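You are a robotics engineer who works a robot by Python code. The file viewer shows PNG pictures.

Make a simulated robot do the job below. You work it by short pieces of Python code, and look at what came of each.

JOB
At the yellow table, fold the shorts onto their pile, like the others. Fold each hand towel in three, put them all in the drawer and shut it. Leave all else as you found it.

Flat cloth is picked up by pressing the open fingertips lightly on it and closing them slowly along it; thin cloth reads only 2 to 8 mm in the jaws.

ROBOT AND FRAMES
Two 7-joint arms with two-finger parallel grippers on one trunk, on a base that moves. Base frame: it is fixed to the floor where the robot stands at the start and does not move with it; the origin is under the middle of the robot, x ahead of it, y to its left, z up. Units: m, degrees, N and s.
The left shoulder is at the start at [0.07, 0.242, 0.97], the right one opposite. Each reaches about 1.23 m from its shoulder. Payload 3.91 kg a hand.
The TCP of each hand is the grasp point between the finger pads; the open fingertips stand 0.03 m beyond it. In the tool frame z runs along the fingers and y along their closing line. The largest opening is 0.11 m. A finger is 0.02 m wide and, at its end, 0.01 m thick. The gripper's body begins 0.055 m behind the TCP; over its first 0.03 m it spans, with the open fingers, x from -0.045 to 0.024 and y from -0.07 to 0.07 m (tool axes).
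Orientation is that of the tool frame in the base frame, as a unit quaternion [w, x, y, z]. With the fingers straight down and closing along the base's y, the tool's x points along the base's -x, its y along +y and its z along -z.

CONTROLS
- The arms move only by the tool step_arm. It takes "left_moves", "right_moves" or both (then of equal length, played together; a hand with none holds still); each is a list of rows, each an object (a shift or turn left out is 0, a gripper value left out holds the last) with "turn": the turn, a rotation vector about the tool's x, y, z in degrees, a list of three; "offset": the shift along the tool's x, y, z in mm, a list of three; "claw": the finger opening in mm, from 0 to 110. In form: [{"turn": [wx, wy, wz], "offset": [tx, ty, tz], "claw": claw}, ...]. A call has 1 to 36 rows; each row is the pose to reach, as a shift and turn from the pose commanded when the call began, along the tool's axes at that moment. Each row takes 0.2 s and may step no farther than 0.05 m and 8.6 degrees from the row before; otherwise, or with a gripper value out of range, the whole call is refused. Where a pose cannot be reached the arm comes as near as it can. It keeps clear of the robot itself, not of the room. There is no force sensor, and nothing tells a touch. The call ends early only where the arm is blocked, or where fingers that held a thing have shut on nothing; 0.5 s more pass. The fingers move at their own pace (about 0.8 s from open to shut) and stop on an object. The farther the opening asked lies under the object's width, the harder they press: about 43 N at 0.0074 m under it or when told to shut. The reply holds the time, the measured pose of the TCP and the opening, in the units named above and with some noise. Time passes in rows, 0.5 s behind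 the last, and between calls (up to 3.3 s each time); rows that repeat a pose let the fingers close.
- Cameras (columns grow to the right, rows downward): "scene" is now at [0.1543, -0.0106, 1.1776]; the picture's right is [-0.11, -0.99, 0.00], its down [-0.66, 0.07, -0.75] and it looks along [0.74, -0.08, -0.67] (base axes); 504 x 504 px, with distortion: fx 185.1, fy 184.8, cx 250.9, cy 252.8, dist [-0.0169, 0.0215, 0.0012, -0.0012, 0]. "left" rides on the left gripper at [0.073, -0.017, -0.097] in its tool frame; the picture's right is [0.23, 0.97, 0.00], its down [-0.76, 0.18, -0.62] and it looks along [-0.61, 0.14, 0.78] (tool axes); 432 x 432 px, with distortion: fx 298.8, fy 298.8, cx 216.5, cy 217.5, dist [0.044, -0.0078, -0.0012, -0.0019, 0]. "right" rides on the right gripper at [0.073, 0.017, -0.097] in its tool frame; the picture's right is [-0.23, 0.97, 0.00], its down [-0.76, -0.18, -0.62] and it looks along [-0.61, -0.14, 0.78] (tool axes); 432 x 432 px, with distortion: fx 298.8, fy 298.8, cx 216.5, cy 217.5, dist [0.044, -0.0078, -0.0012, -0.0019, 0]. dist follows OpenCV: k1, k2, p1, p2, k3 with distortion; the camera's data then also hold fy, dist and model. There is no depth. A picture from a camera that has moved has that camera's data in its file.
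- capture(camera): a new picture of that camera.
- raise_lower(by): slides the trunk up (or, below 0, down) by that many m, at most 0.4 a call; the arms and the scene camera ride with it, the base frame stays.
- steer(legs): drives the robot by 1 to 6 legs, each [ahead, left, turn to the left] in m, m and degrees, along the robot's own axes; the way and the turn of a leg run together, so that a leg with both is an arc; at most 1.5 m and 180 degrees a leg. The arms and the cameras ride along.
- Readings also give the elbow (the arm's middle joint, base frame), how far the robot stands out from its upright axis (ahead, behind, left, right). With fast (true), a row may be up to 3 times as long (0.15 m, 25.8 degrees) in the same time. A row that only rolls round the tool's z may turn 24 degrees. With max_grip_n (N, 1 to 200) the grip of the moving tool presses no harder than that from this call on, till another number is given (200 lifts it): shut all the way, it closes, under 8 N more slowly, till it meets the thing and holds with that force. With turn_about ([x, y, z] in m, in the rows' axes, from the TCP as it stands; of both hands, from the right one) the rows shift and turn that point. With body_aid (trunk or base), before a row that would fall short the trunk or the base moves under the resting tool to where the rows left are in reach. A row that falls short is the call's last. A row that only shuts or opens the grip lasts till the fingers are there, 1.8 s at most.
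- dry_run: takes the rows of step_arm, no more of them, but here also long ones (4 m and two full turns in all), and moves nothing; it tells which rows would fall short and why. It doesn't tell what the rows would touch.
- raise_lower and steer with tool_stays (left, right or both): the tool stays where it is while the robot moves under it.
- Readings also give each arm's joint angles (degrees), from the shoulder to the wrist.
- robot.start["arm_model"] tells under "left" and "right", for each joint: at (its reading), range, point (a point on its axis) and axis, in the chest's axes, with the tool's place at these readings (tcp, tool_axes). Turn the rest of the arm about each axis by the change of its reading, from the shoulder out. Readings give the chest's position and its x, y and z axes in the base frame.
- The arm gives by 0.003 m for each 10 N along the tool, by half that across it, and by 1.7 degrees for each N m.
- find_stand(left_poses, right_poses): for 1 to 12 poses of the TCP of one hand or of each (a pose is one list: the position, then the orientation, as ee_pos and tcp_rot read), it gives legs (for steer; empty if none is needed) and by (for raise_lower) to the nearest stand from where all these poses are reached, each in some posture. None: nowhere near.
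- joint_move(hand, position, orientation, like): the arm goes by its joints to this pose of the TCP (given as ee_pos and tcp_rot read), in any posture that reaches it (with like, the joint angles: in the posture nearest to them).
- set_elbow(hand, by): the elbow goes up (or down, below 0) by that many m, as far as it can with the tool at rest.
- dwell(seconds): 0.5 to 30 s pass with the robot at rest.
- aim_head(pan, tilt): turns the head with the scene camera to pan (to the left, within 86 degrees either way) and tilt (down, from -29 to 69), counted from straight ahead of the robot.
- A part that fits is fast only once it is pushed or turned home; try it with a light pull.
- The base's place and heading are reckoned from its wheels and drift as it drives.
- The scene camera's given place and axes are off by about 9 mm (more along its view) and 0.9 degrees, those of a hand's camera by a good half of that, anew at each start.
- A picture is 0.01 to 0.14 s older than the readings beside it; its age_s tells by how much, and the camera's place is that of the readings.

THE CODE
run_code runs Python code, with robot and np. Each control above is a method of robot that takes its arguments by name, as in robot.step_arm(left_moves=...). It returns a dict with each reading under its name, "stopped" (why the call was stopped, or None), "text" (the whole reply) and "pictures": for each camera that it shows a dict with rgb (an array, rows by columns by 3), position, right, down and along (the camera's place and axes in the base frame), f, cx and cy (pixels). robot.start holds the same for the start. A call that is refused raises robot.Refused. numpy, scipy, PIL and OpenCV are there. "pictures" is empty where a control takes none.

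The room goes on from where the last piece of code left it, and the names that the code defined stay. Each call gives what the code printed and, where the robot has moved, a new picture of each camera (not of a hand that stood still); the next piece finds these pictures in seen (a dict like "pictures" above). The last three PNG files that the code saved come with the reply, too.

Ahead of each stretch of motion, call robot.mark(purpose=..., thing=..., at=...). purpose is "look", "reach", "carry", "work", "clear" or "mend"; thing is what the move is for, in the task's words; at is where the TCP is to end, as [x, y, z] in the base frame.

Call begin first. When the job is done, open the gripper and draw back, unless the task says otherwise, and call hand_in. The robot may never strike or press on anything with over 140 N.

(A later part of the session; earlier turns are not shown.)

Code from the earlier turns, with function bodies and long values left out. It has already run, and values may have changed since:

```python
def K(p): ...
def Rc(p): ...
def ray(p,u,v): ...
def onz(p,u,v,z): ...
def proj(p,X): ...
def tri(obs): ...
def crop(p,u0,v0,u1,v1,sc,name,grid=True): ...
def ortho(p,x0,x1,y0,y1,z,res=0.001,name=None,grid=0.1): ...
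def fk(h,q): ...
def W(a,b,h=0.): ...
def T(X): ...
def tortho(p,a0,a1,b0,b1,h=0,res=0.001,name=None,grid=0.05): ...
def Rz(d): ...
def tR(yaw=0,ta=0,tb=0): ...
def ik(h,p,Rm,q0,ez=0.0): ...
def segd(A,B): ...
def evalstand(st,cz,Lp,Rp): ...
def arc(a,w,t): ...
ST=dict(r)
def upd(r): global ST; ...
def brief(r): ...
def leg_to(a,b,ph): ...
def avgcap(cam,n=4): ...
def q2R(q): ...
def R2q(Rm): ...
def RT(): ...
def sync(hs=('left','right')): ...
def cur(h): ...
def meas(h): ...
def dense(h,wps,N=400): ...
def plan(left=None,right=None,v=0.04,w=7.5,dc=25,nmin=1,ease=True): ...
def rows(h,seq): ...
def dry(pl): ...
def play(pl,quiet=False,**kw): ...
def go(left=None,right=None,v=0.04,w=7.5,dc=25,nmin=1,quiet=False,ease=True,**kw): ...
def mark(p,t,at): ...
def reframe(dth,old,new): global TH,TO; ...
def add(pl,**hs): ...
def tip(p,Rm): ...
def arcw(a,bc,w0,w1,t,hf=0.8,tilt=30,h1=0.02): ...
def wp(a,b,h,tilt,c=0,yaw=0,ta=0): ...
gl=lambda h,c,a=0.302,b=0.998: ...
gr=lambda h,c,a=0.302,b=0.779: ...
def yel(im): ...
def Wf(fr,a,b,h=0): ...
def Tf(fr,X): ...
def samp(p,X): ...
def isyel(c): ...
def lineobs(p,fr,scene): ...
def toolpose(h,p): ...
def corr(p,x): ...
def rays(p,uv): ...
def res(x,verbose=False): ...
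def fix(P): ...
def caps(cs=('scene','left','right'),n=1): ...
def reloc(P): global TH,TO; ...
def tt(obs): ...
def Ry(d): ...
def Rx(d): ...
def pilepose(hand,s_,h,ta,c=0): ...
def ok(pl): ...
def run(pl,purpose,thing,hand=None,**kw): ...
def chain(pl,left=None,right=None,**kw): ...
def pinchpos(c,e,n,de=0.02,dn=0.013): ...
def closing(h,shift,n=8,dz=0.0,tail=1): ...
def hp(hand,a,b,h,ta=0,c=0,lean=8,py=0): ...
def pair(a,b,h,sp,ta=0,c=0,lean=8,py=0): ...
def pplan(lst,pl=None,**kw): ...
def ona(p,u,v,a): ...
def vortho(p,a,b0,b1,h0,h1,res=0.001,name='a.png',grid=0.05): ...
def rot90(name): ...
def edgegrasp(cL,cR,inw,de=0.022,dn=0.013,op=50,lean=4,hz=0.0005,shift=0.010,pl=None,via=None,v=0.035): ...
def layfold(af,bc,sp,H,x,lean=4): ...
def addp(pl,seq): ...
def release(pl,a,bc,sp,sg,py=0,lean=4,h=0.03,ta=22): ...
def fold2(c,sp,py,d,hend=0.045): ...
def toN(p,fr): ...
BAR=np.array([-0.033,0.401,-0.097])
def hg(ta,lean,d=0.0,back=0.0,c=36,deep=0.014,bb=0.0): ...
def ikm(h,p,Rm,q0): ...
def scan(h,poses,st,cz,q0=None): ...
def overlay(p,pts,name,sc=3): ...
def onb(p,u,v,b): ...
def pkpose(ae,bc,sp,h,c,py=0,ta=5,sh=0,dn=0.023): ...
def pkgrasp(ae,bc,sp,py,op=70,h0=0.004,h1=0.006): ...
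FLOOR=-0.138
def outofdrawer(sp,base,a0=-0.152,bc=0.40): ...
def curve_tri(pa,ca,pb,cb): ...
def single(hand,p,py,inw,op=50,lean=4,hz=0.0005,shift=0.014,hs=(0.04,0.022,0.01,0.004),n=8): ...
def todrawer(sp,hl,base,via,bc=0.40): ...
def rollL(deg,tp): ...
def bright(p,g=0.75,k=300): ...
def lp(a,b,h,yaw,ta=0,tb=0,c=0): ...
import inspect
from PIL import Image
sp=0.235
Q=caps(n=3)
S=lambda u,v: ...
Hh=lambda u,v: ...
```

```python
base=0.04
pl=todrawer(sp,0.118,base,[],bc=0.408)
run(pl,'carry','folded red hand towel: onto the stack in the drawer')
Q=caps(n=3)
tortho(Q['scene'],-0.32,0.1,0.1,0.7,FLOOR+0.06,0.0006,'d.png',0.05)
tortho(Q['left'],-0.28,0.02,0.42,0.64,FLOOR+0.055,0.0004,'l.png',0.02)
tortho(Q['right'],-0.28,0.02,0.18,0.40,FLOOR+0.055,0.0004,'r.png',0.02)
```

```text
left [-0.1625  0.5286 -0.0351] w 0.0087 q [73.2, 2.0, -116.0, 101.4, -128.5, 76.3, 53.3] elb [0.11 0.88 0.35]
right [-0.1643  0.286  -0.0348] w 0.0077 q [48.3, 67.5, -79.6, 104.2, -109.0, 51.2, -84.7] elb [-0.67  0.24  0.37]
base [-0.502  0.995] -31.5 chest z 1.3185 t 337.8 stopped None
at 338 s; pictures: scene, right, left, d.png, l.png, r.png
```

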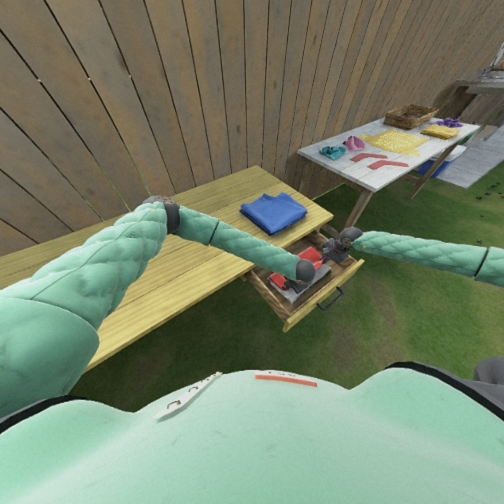

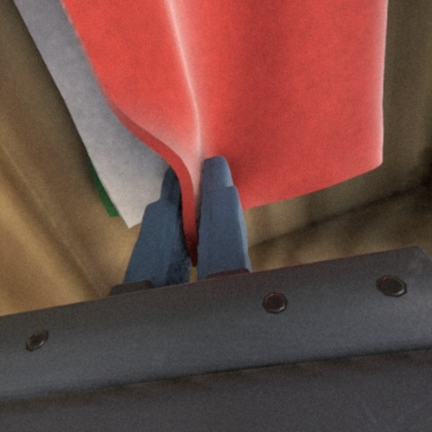

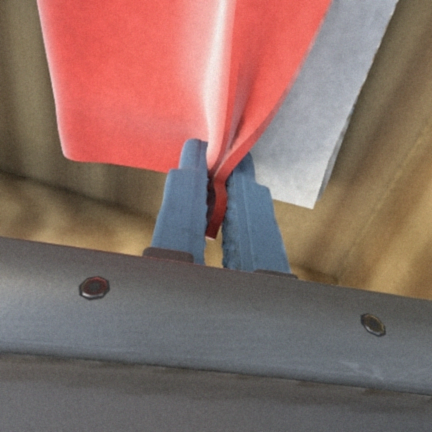

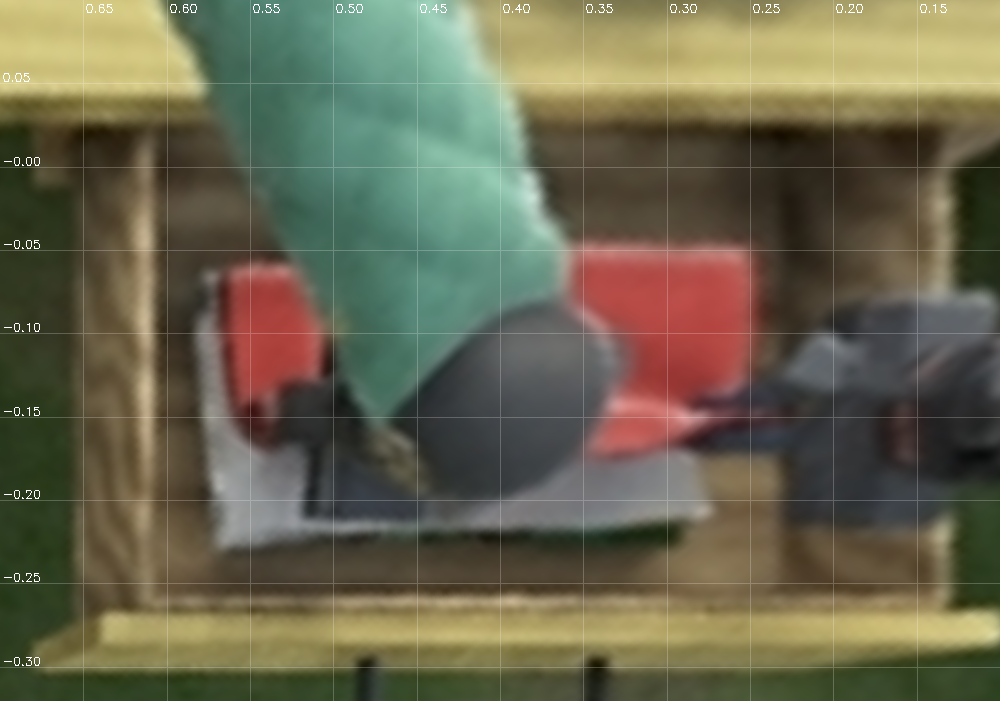

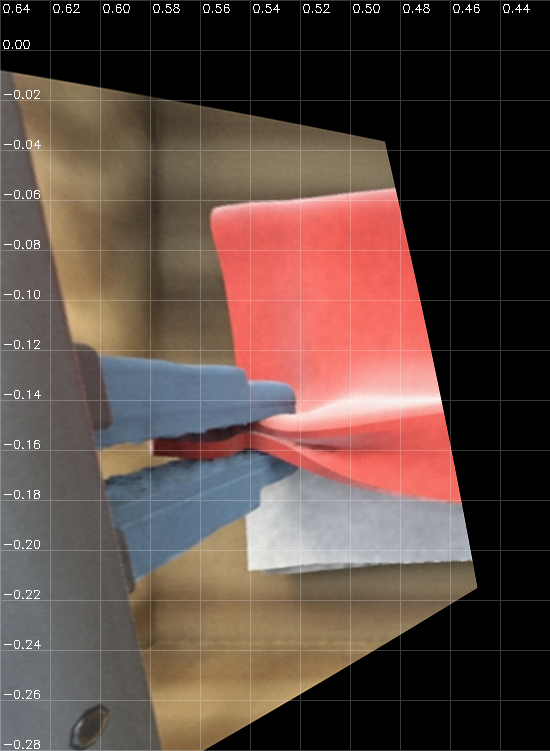

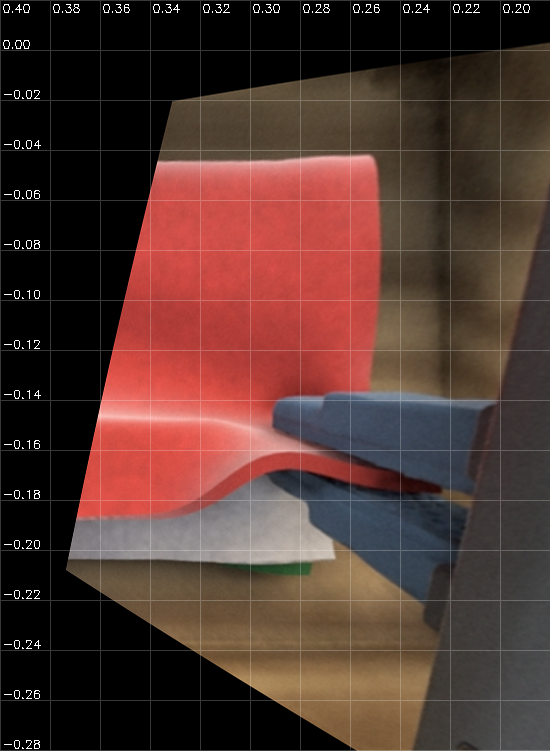

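```python
z=FLOOR+base
seq=[pair(-0.158+d,0.408,z+h,sp,t,c_,6) for (d,h,t,c_) in [(0,0.034,15,0),(-0.003,0.038,15,22),(-0.010,0.046,15,42),(-0.023,0.06,15,56),(-0.036,0.082,14,60),(-0.044,0.11,12,60)]]
pl=addp({},seq)
pl=chain(pl,[hp('left',-0.17,0.55,0.08,8,60,6),hp('left',-0.08,0.66,0.18,4,60,6)],[hp('right',-0.24,0.30,0.065,16,52,6),hp('right',-0.33,0.34,0.06,26,40,6)],v=0.035)
print(ok(pl))
run(pl,'clear','red hand towel: let go and draw the hands out of the drawer')
Q=caps(n=3)
tortho(Q['scene'],-0.38,0.1,0.1,0.7,FLOOR+0.06,0.0006,'d.png',0.05)
Image.fromarray(Q['scene']['rgb'][220:340,245:375]).resize((1040,960),Image.BICUBIC).save('s.png')
```

```text
True
left [-0.083   0.6631  0.2097] w 0.0595 q [86.6, 25.5, -101.4, 126.9, -108.0, 80.0, 45.2] elb [0.22 1.07 0.48]
right [-0.3446  0.3357  0.0866] w 0.0397 q [42.6, 94.3, -79.8, 128.6, -110.0, 32.9, -84.6] elb [-0.86  0.29  0.53]
base [-0.502  0.995] -31.5 chest z 1.3171 t 341.9 stopped None
at 342 s; pictures: scene, right, left, d.png, s.png
```

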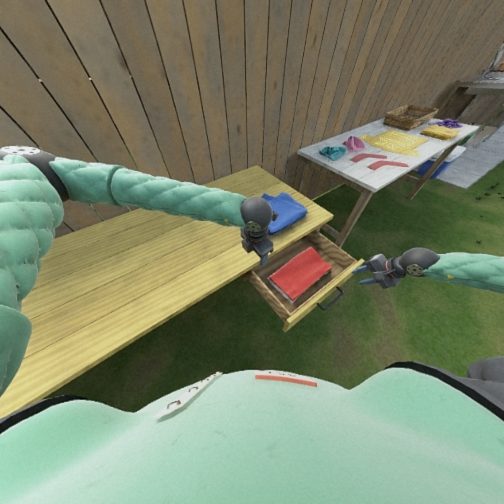

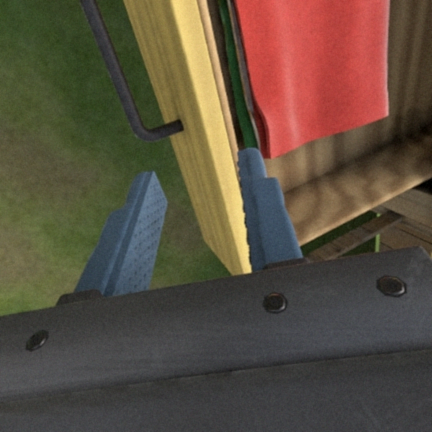

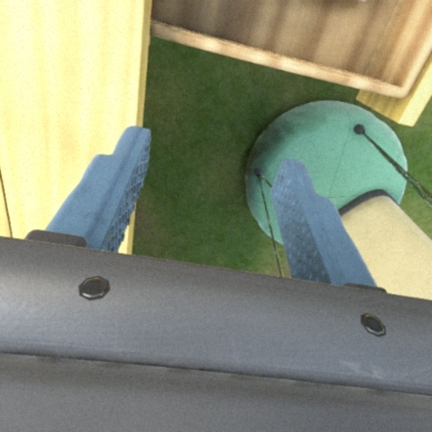

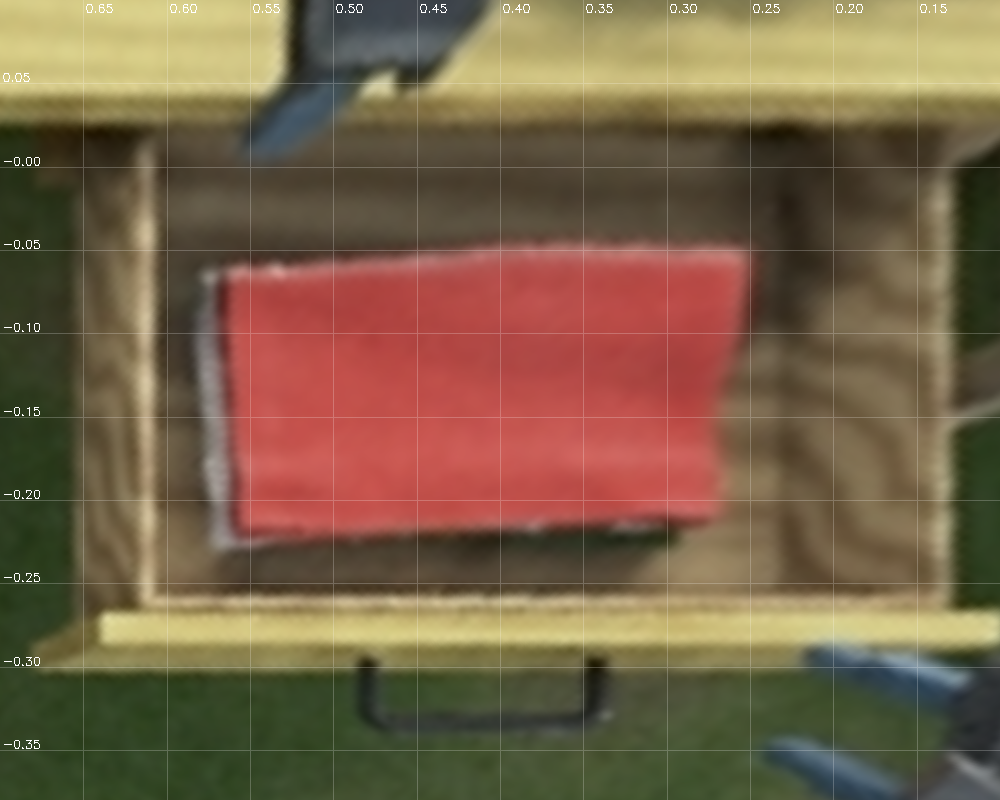

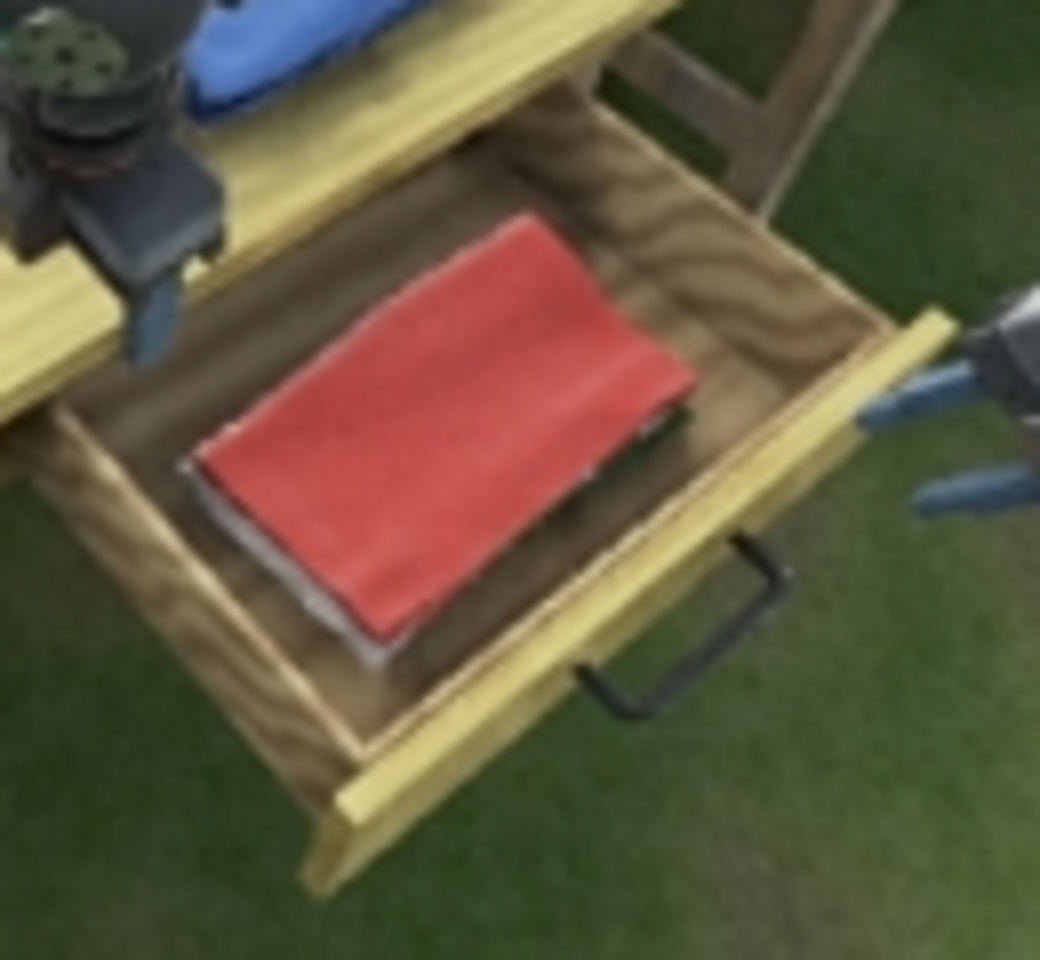

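```python
S=lambda u,v:(245+u/8-0.5,220+v/8-0.5)
def t2(a,b):
    try: return tt([(a[0],*a[1]),(b[0],*b[1])])
    except Exception: return tt([a,b])
print('red far right',t2((Q['scene'],S(530,212)),(Q['right'],(388,116))))
print('red near right',t2((Q['scene'],S(695,380)),(Q['right'],(270,157))))
print('handle corner',t2((Q['scene'],S(782,578)),(Q['right'],(142,135))))
print('handle root',t2((Q['scene'],S(735,540)),(Q['right'],(181,126))))
print(BAR)
tortho(Q['right'],-0.40,-0.24,0.28,0.52,BAR[2],0.0003,'r.png',0.01)
```

```text
red far right (array([-0.057,  0.263, -0.064]), [array([ 0., -0.]), array([-0.1, -0.1])])
red near right (array([-0.208,  0.266, -0.084]), [array([ 0. , -0.2]), array([-0.7, -0.4])])
handle corner (array([-0.329,  0.332, -0.093]), [array([0.2, 0.2]), array([ 1.3, -0.2])])
handle root (array([-0.293,  0.327, -0.101]), [array([-0.2, -0.4]), array([-2.3, -0.1])])
[-0.033  0.401 -0.097]
at 342 s; pictures: r.png
```

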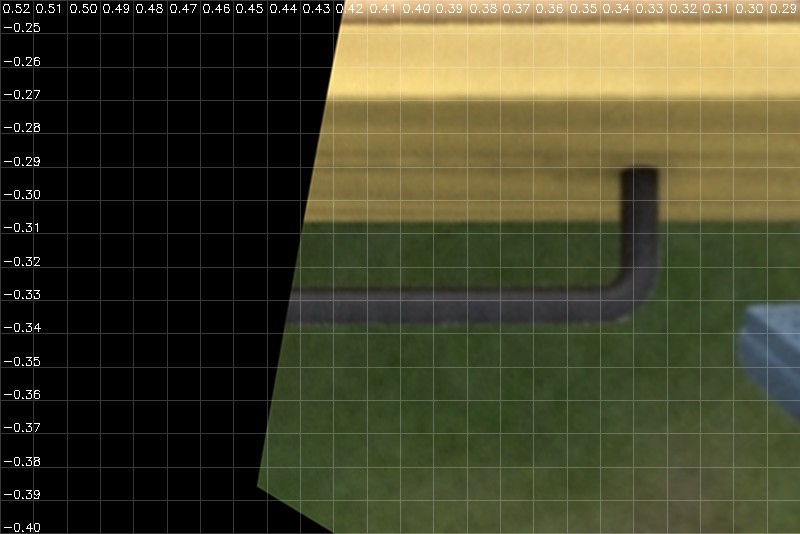

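```python
d0=0.2985
good=None
for ta,ln in [(40,5),(40,10),(40,0),(35,10),(40,20)]:
    pl=plan(right=[hp('right',-0.375,0.385,-0.02,34,38,ln),hg(ta,ln,d0,back=0.05,c=36,deep=0.016)],v=0.035)
    full=chain(pl,None,[hg(ta,ln,d0,back=0.0,c=36,deep=0.016)],v=0.02)
    full=chain(full,None,[hg(ta,ln,-0.003,back=0.0,c=36,deep=0.016)],v=0.03)
    o=ok(full); print(ta,ln,o)
    if o: good=(ta,ln); break
pl=plan(right=[hp('right',-0.375,0.385,-0.02,34,38,ln),hg(ta,ln,d0,back=0.05,c=36,deep=0.016)],v=0.035)
if good:
    run(pl,'reach','drawer handle')
    Q=caps(n=3)
    overlay(Q['right'],[BAR+[-d0,bb,0] for bb in(-0.05,-0.025,0,0.025,0.05)],'r.png',2)
```

```text
40 5 True
left [-0.083   0.663   0.2096] w 0.0595 q [87.0, 25.4, -101.9, 126.8, -107.8, 79.5, 45.3] elb [0.22 1.07 0.49]
right [-0.374   0.3938 -0.0492] w 0.0366 q [-32.8, 82.6, -21.6, 122.9, -157.2, 12.8, -54.3] elb [-0.87  0.31  0.43]
base [-0.502  0.995] -31.5 chest z 1.3175 t 348.3 stopped None
at 348 s; pictures: scene, right, r.png
```

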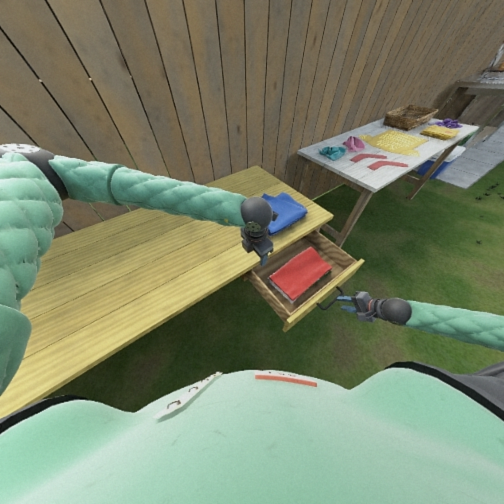

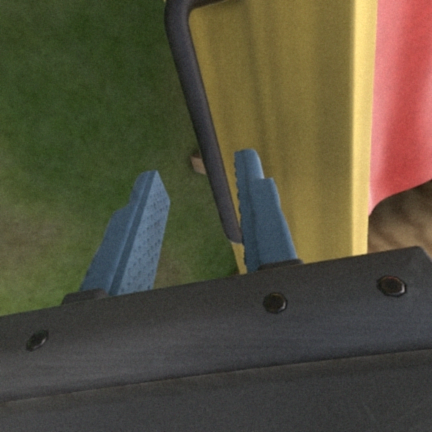

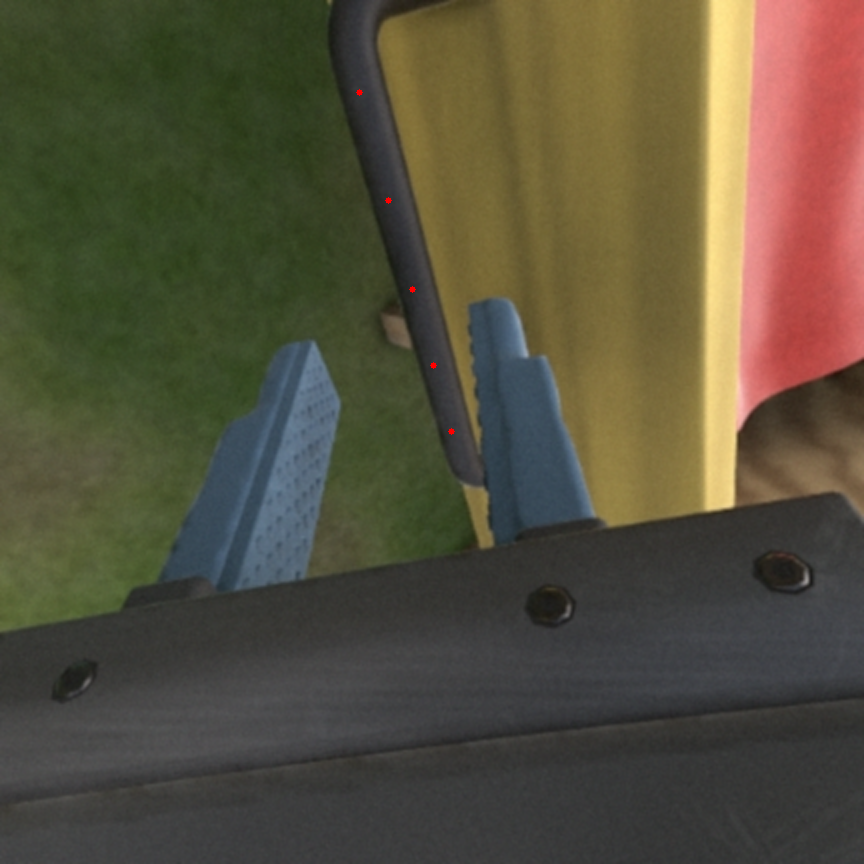

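```python
print([ (j['range']) for j in robot.start['arm_model']['right']['joints']] if 'joints' in robot.start['arm_model']['right'] else robot.start['arm_model']['right'].keys())
pl=plan(right=[hg(40,5,d0,back=0.0,c=32,deep=0.016)],v=0.02)
pl=add(pl,right=[hg(40,5,d0,c=cc,deep=0.016) for cc in (16,0,0)])
full=chain(pl,None,[hg(40,5,-0.003,back=0.0,c=0,deep=0.016)],v=0.02)
if ok(full):
    run(pl,'reach','drawer handle')
```

```text
dict_keys(['at', 'range', 'point', 'axis', 'slides', 'tcp', 'tool_axes'])
left [-0.0829  0.6629  0.2093] w 0.0595 q [87.0, 25.2, -102.0, 126.7, -107.9, 79.6, 45.4] elb [0.22 1.07 0.49]
right [-0.0437  0.3987 -0.0837] w 0.0118 q [16.9, 48.1, -44.4, 102.8, -133.6, 41.3, -85.6] elb [-0.66  0.35  0.16]
base [-0.502  0.995] -31.5 chest z 1.3184 t 354.1 stopped None
at 354 s; pictures: scene, right
```

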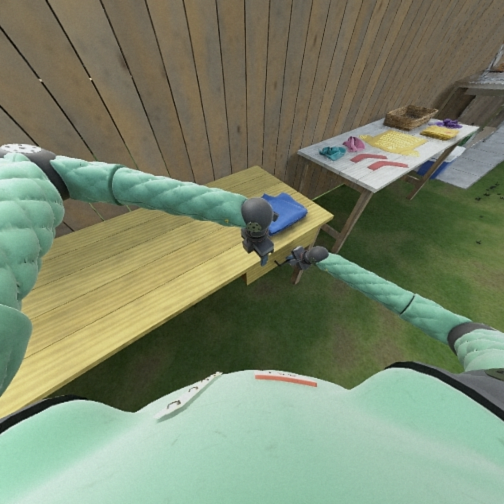

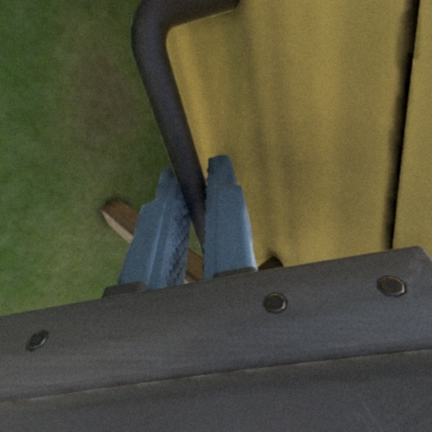

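```python
Q=caps(n=3)
print(cur('right')[0],meas('right')[0])
p=Q['right']
overlay(p,[BAR+[0,bb,0] for bb in(-0.05,-0.025,0,0.025,0.05)]+[[0.006,0.469,-0.097]]+[[0,bb,hh] for bb in (0.36,0.40,0.44) for hh in (0,)],'r.png',2)
crop(Q['scene'],225,195,355,305,8,'s.png')
```

```text
[-0.03896478  0.39977982 -0.08631619] [-0.04368749  0.39874122 -0.0837    ]
at 354 s; pictures: r.png, s.png
```

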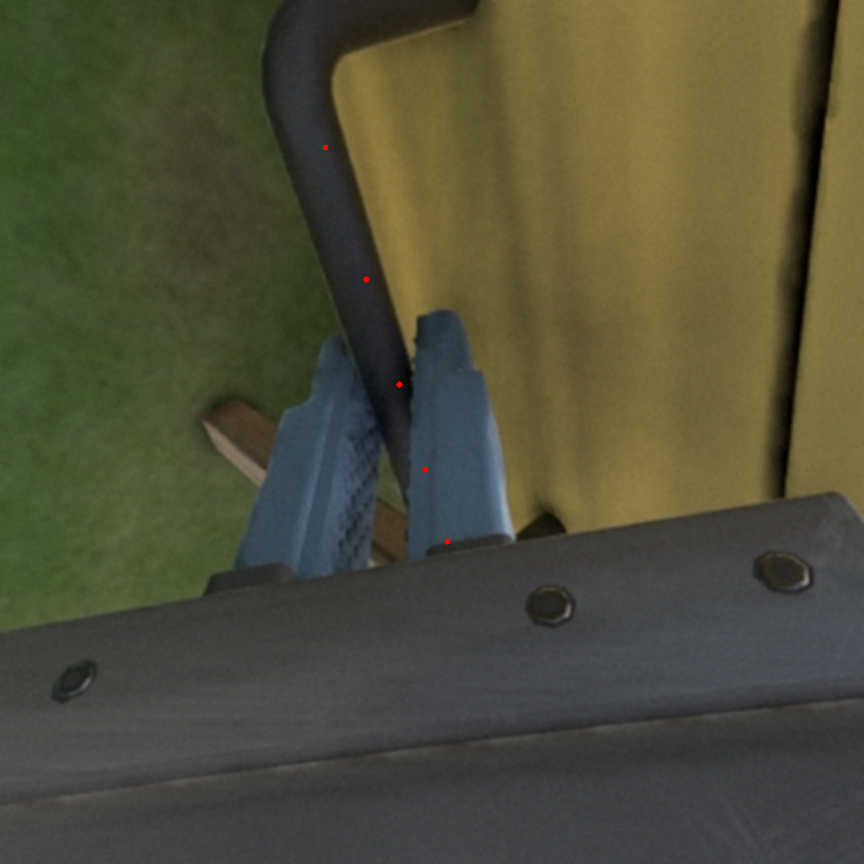

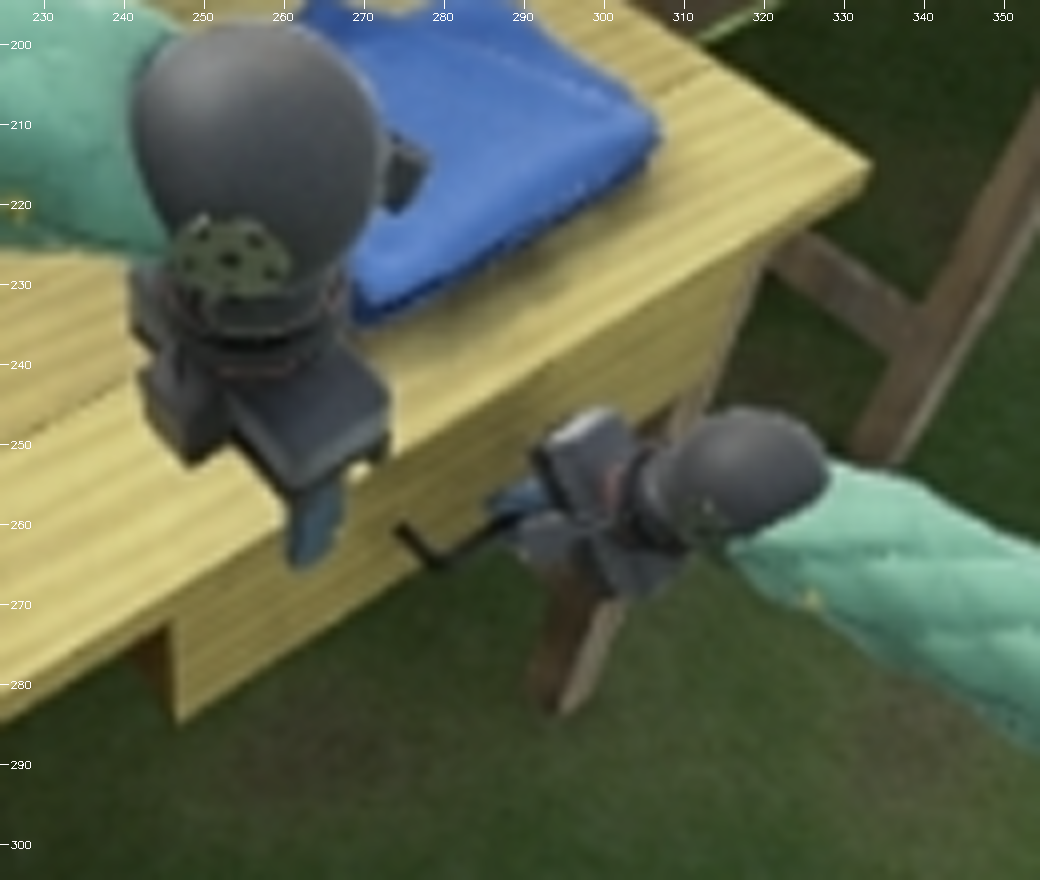

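```python
pl=add({},right=[hg(40,5,0.001,c=20,deep=0.016),hg(40,5,0.002,c=32,deep=0.016),hg(40,5,0.002,back=0.006,c=34,deep=0.016),hg(40,5,0.002,back=0.025,c=36,deep=0.016),hg(40,5,0.002,back=0.05,c=38,deep=0.016)])
pl=chain(pl,[hp('left',-0.07,0.74,0.22,4,60,6),hp('left',-0.05,0.86,0.26,2,60,6)],[hp('right',-0.12,0.37,0.0,34,50,5),hp('right',-0.21,0.30,0.12,18,60,6)],v=0.035)
run(pl,'clear','drawer handle: let go and draw back','right')
Q=caps(n=3)
crop(Q['scene'],215,160,365,305,7,'s.png')
tortho(Q['scene'],0.0,0.55,0.0,0.6,0.05,0.0006,'o.png',0.05)
overlay(Q['right'],[BAR+[0,bb,0] for bb in(-0.05,-0.025,0,0.025,0.05)]+[[0.006,0.469,-0.097],[0.006,0.333,-0.097]]+[[0,bb,hh] for bb in (0.32,0.36,0.40,0.44) for hh in (0,)],'r.png',2)
```

```text
14 rows: left hand would fall short: row 13, 14 (row 13: joint 4 at its end (1 is at the shoulder); short by 0.009 m and 0.0 degrees; the last pose is in reach with the trunk moved by 0.1 m; with body_aid the robot looks for a place from which the rows are in reach)
Traceback (most recent call last):
  File "code111", line 3, in <module>
    run(pl,'clear','drawer handle: let go and draw back','right')
    ~~~^^^^^^^^^^^^^^^^^^^^^^^^^^^^^^^^^^^^^^^^^^^^^^^^^^^^^^^^^^
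  File "code30", line 9, in run
    if not ok(pl): raise RuntimeError('dry run failed')
                   ^^^^^^^^^^^^^^^^^^^^^^^^^^^^^^^^^^^^
RuntimeError: dry run failed
at 354 s; pictures: scene
```

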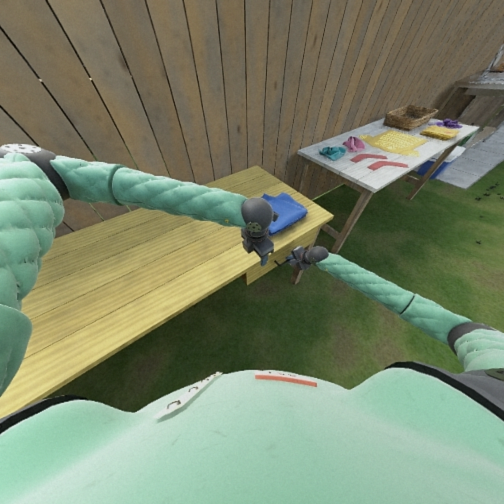

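```python
pl=add({},right=[hg(40,5,0.001,c=20,deep=0.016),hg(40,5,0.002,c=32,deep=0.016),hg(40,5,0.002,back=0.006,c=34,deep=0.016),hg(40,5,0.002,back=0.025,c=36,deep=0.016),hg(40,5,0.002,back=0.05,c=38,deep=0.016)])
pl=chain(pl,[hp('left',-0.04,0.74,0.20,4,60,6),hp('left',0.02,0.84,0.22,2,60,6)],[hp('right',-0.12,0.37,0.0,34,50,5),hp('right',-0.21,0.30,0.12,18,60,6)],v=0.035)
run(pl,'clear','drawer handle: let go and draw back','right')
Q=caps(n=3)
crop(Q['scene'],215,160,365,305,7,'s.png')
tortho(Q['scene'],0.0,0.55,0.0,0.6,0.05,0.0006,'o.png',0.05)
overlay(Q['right'],[BAR+[0,bb,0] for bb in(-0.05,-0.025,0,0.025,0.05)]+[[0.006,0.469,-0.097],[0.006,0.333,-0.097]]+[[0,bb,hh] for bb in (0.32,0.36,0.40,0.44) for hh in (0,)],'r.png',2)
```

```text
left [0.0173 0.8443 0.2488] w 0.0595 q [91.0, 52.8, -102.5, 138.2, -103.5, 77.0, 28.5] elb [0.2  1.33 0.52]
right [-0.2208  0.297   0.1487] w 0.0595 q [21.7, 77.6, -37.1, 120.5, -103.2, 64.5, -86.3] elb [-0.78  0.27  0.4 ]
base [-0.502  0.995] -31.5 chest z 1.3177 t 358.2 stopped None
at 358 s; pictures: scene, right, left, s.png, o.png, r.png
```

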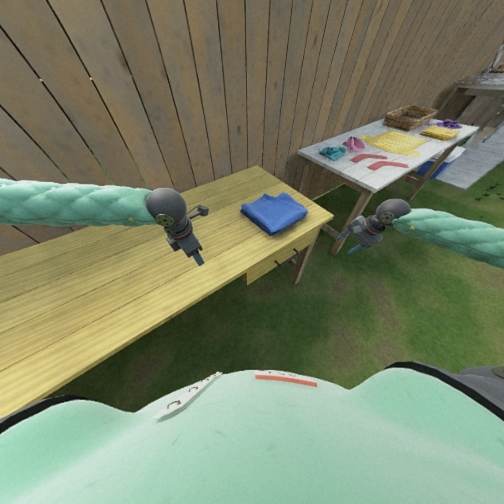

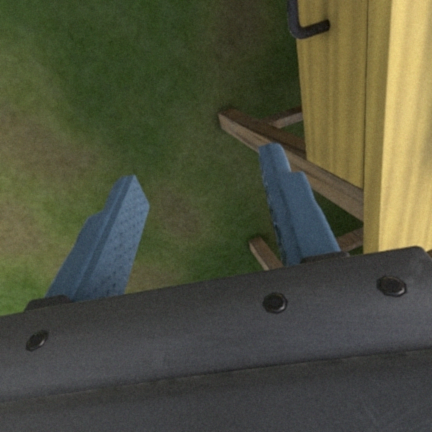

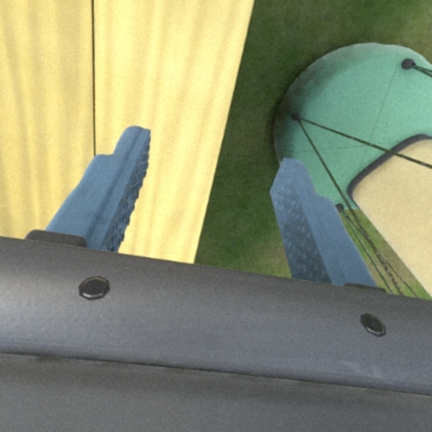

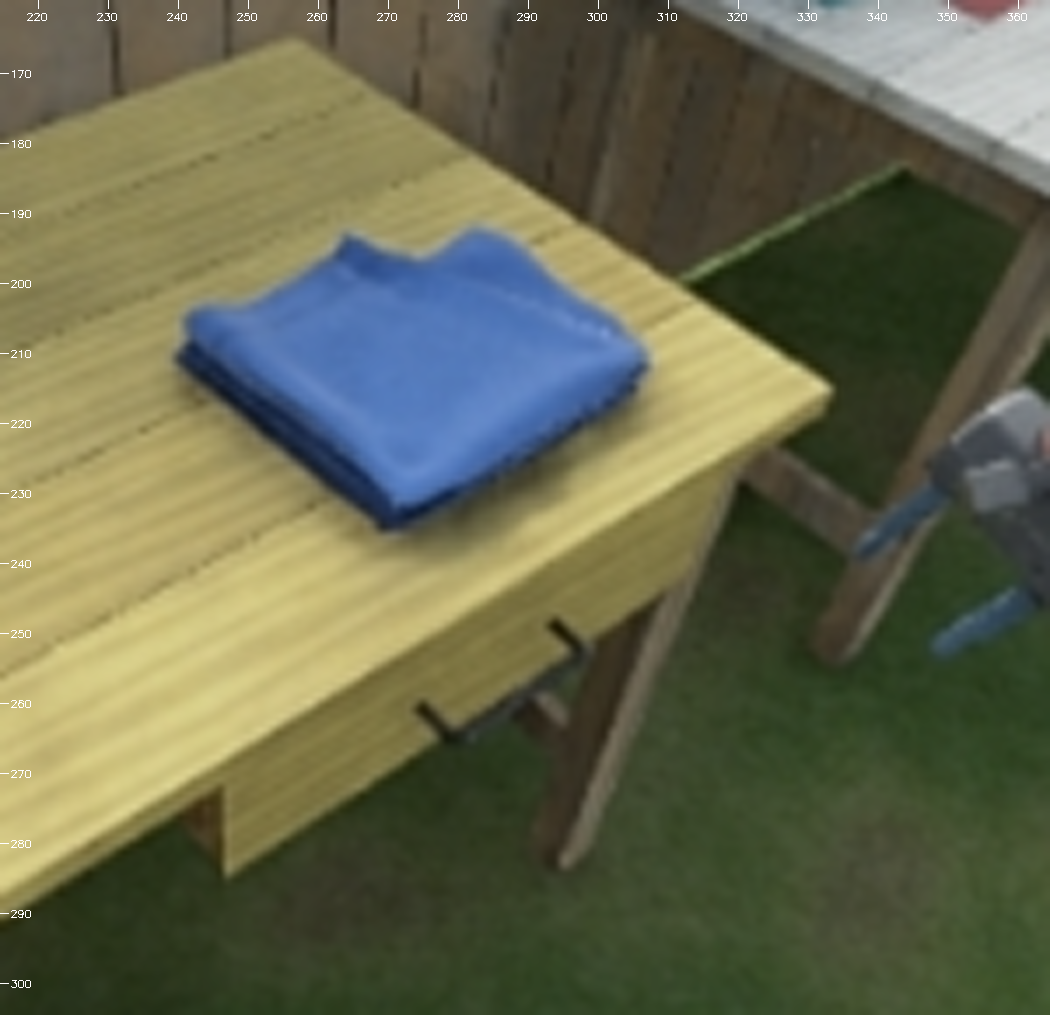

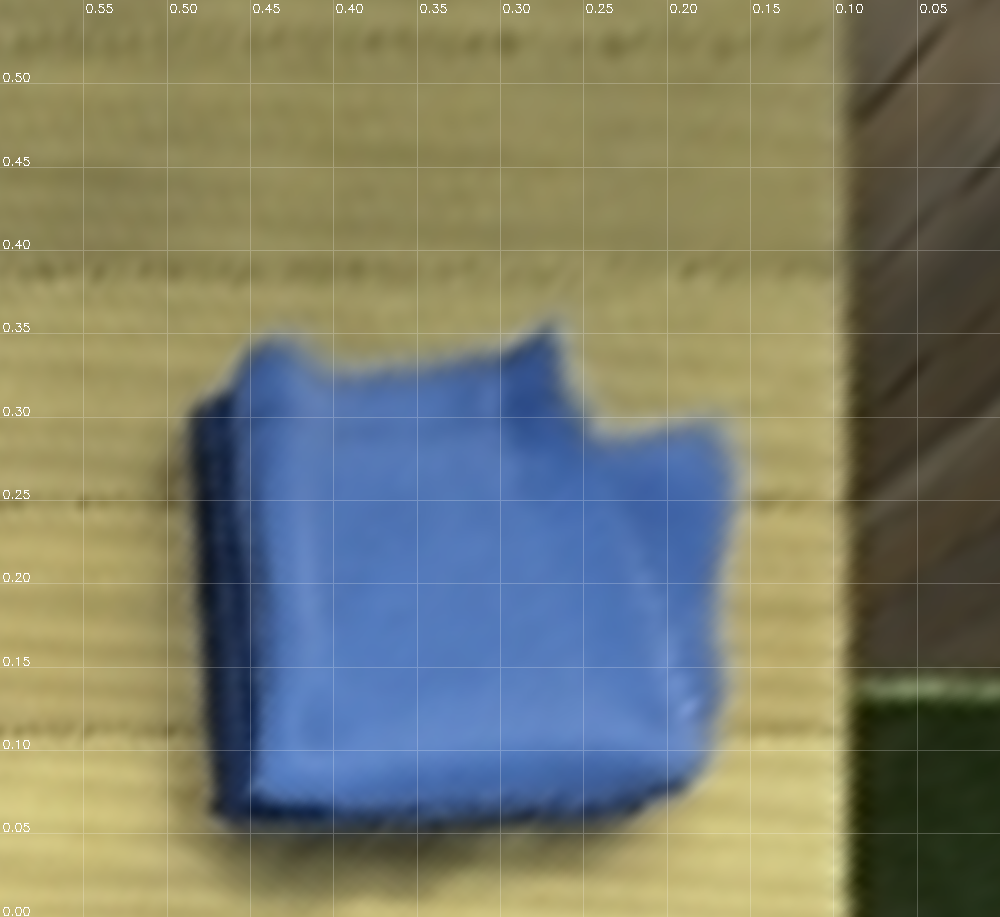

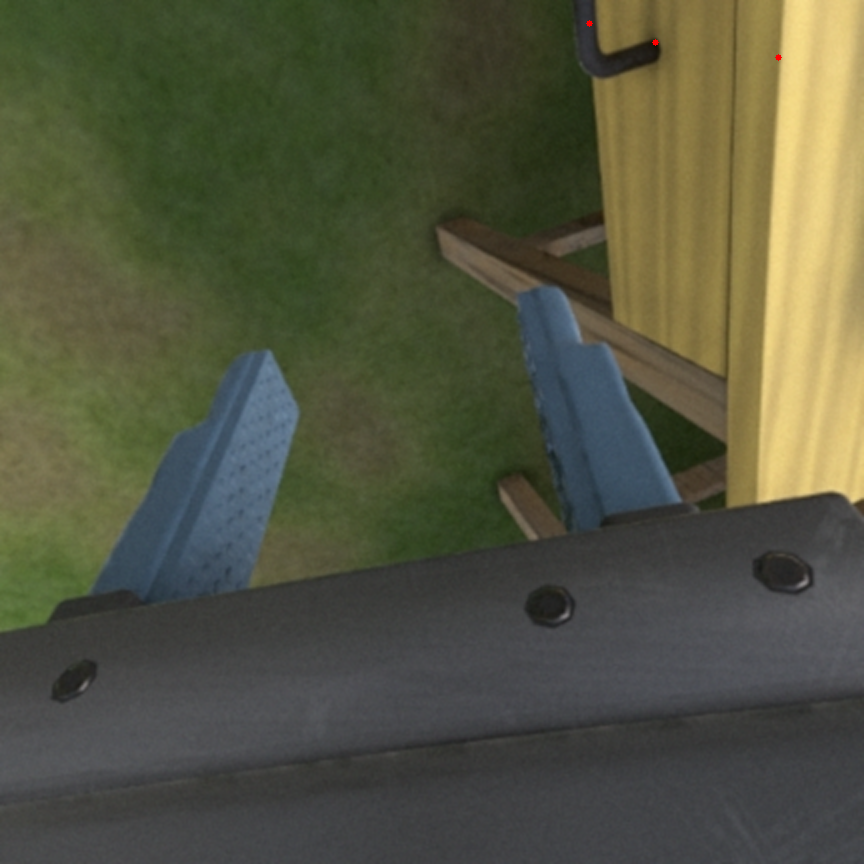

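```python
Image.fromarray(robot.start['pictures']['scene']['rgb']).resize((1008,1008),Image.BICUBIC).save('a.png')
Image.fromarray(Q['scene']['rgb']).resize((1008,1008),Image.BICUBIC).save('b.png')
```

```text
at 358 s; pictures: a.png, b.png
```

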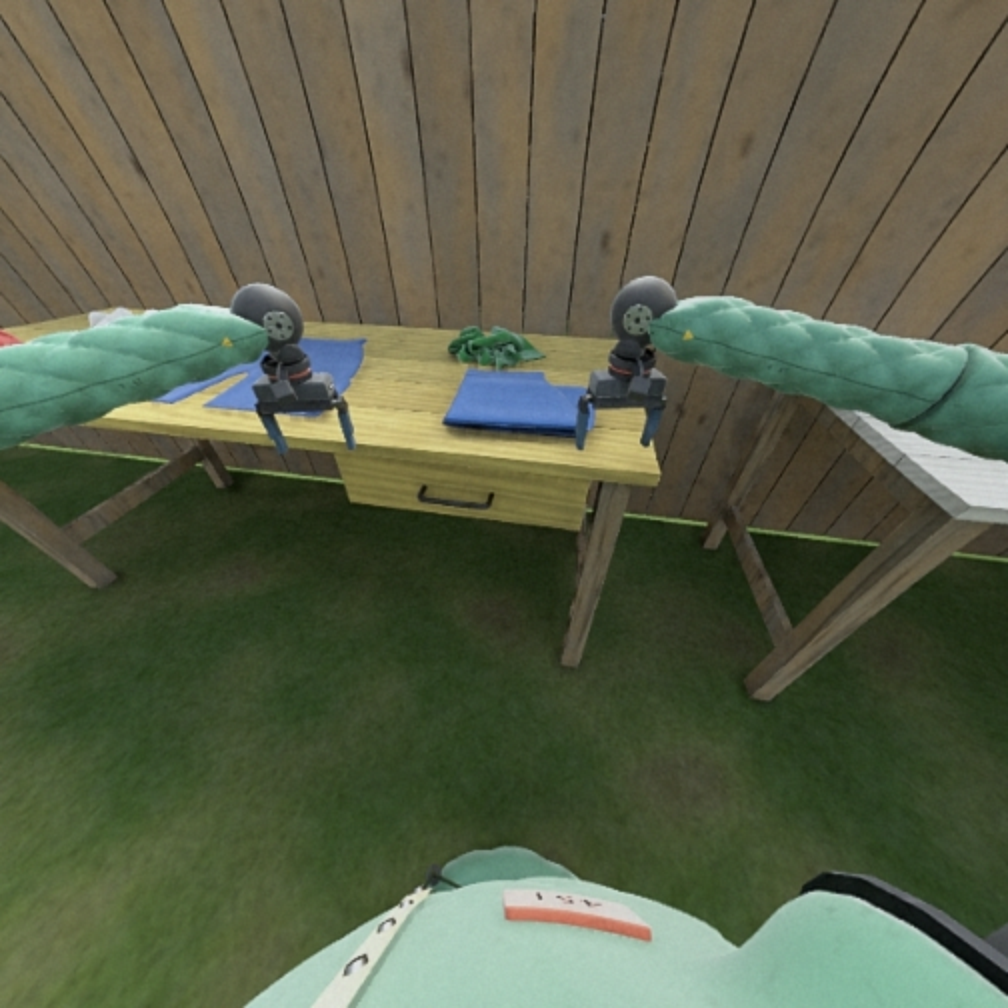

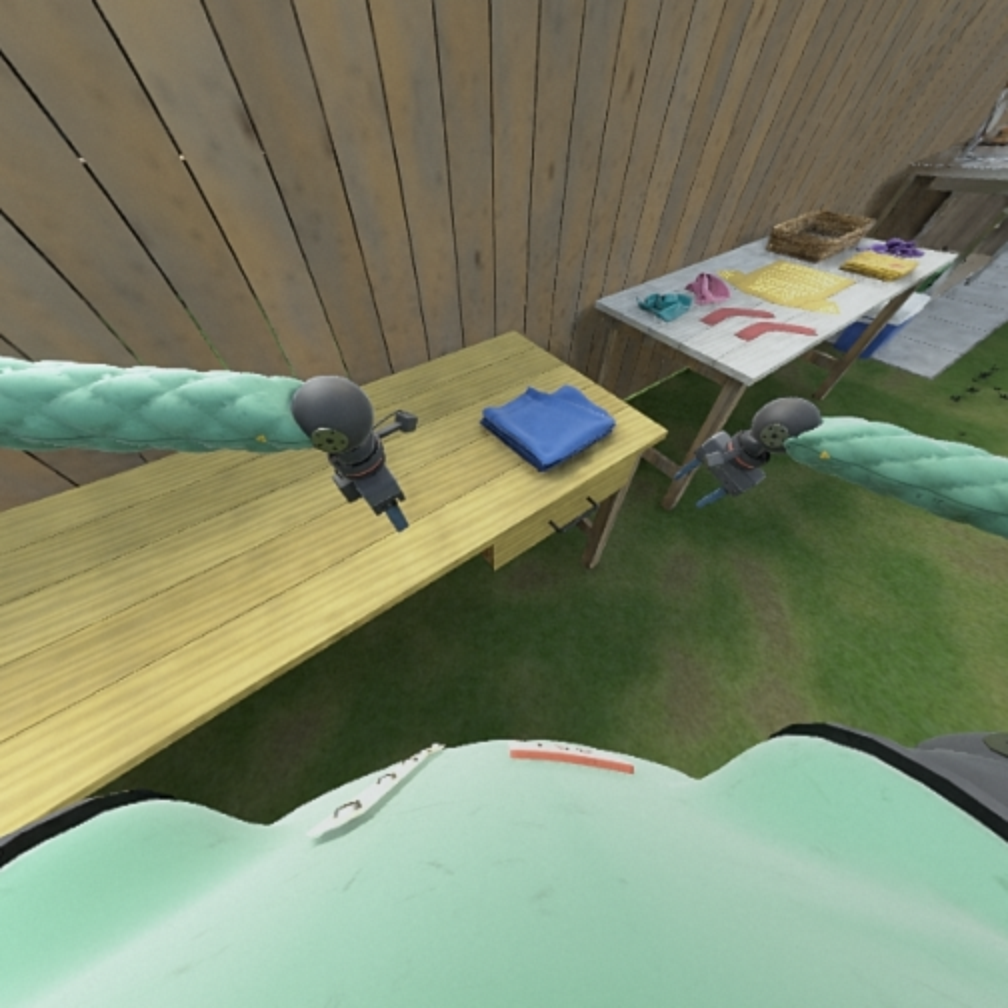

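Request:
hand_in()

```text
Handed in.
```

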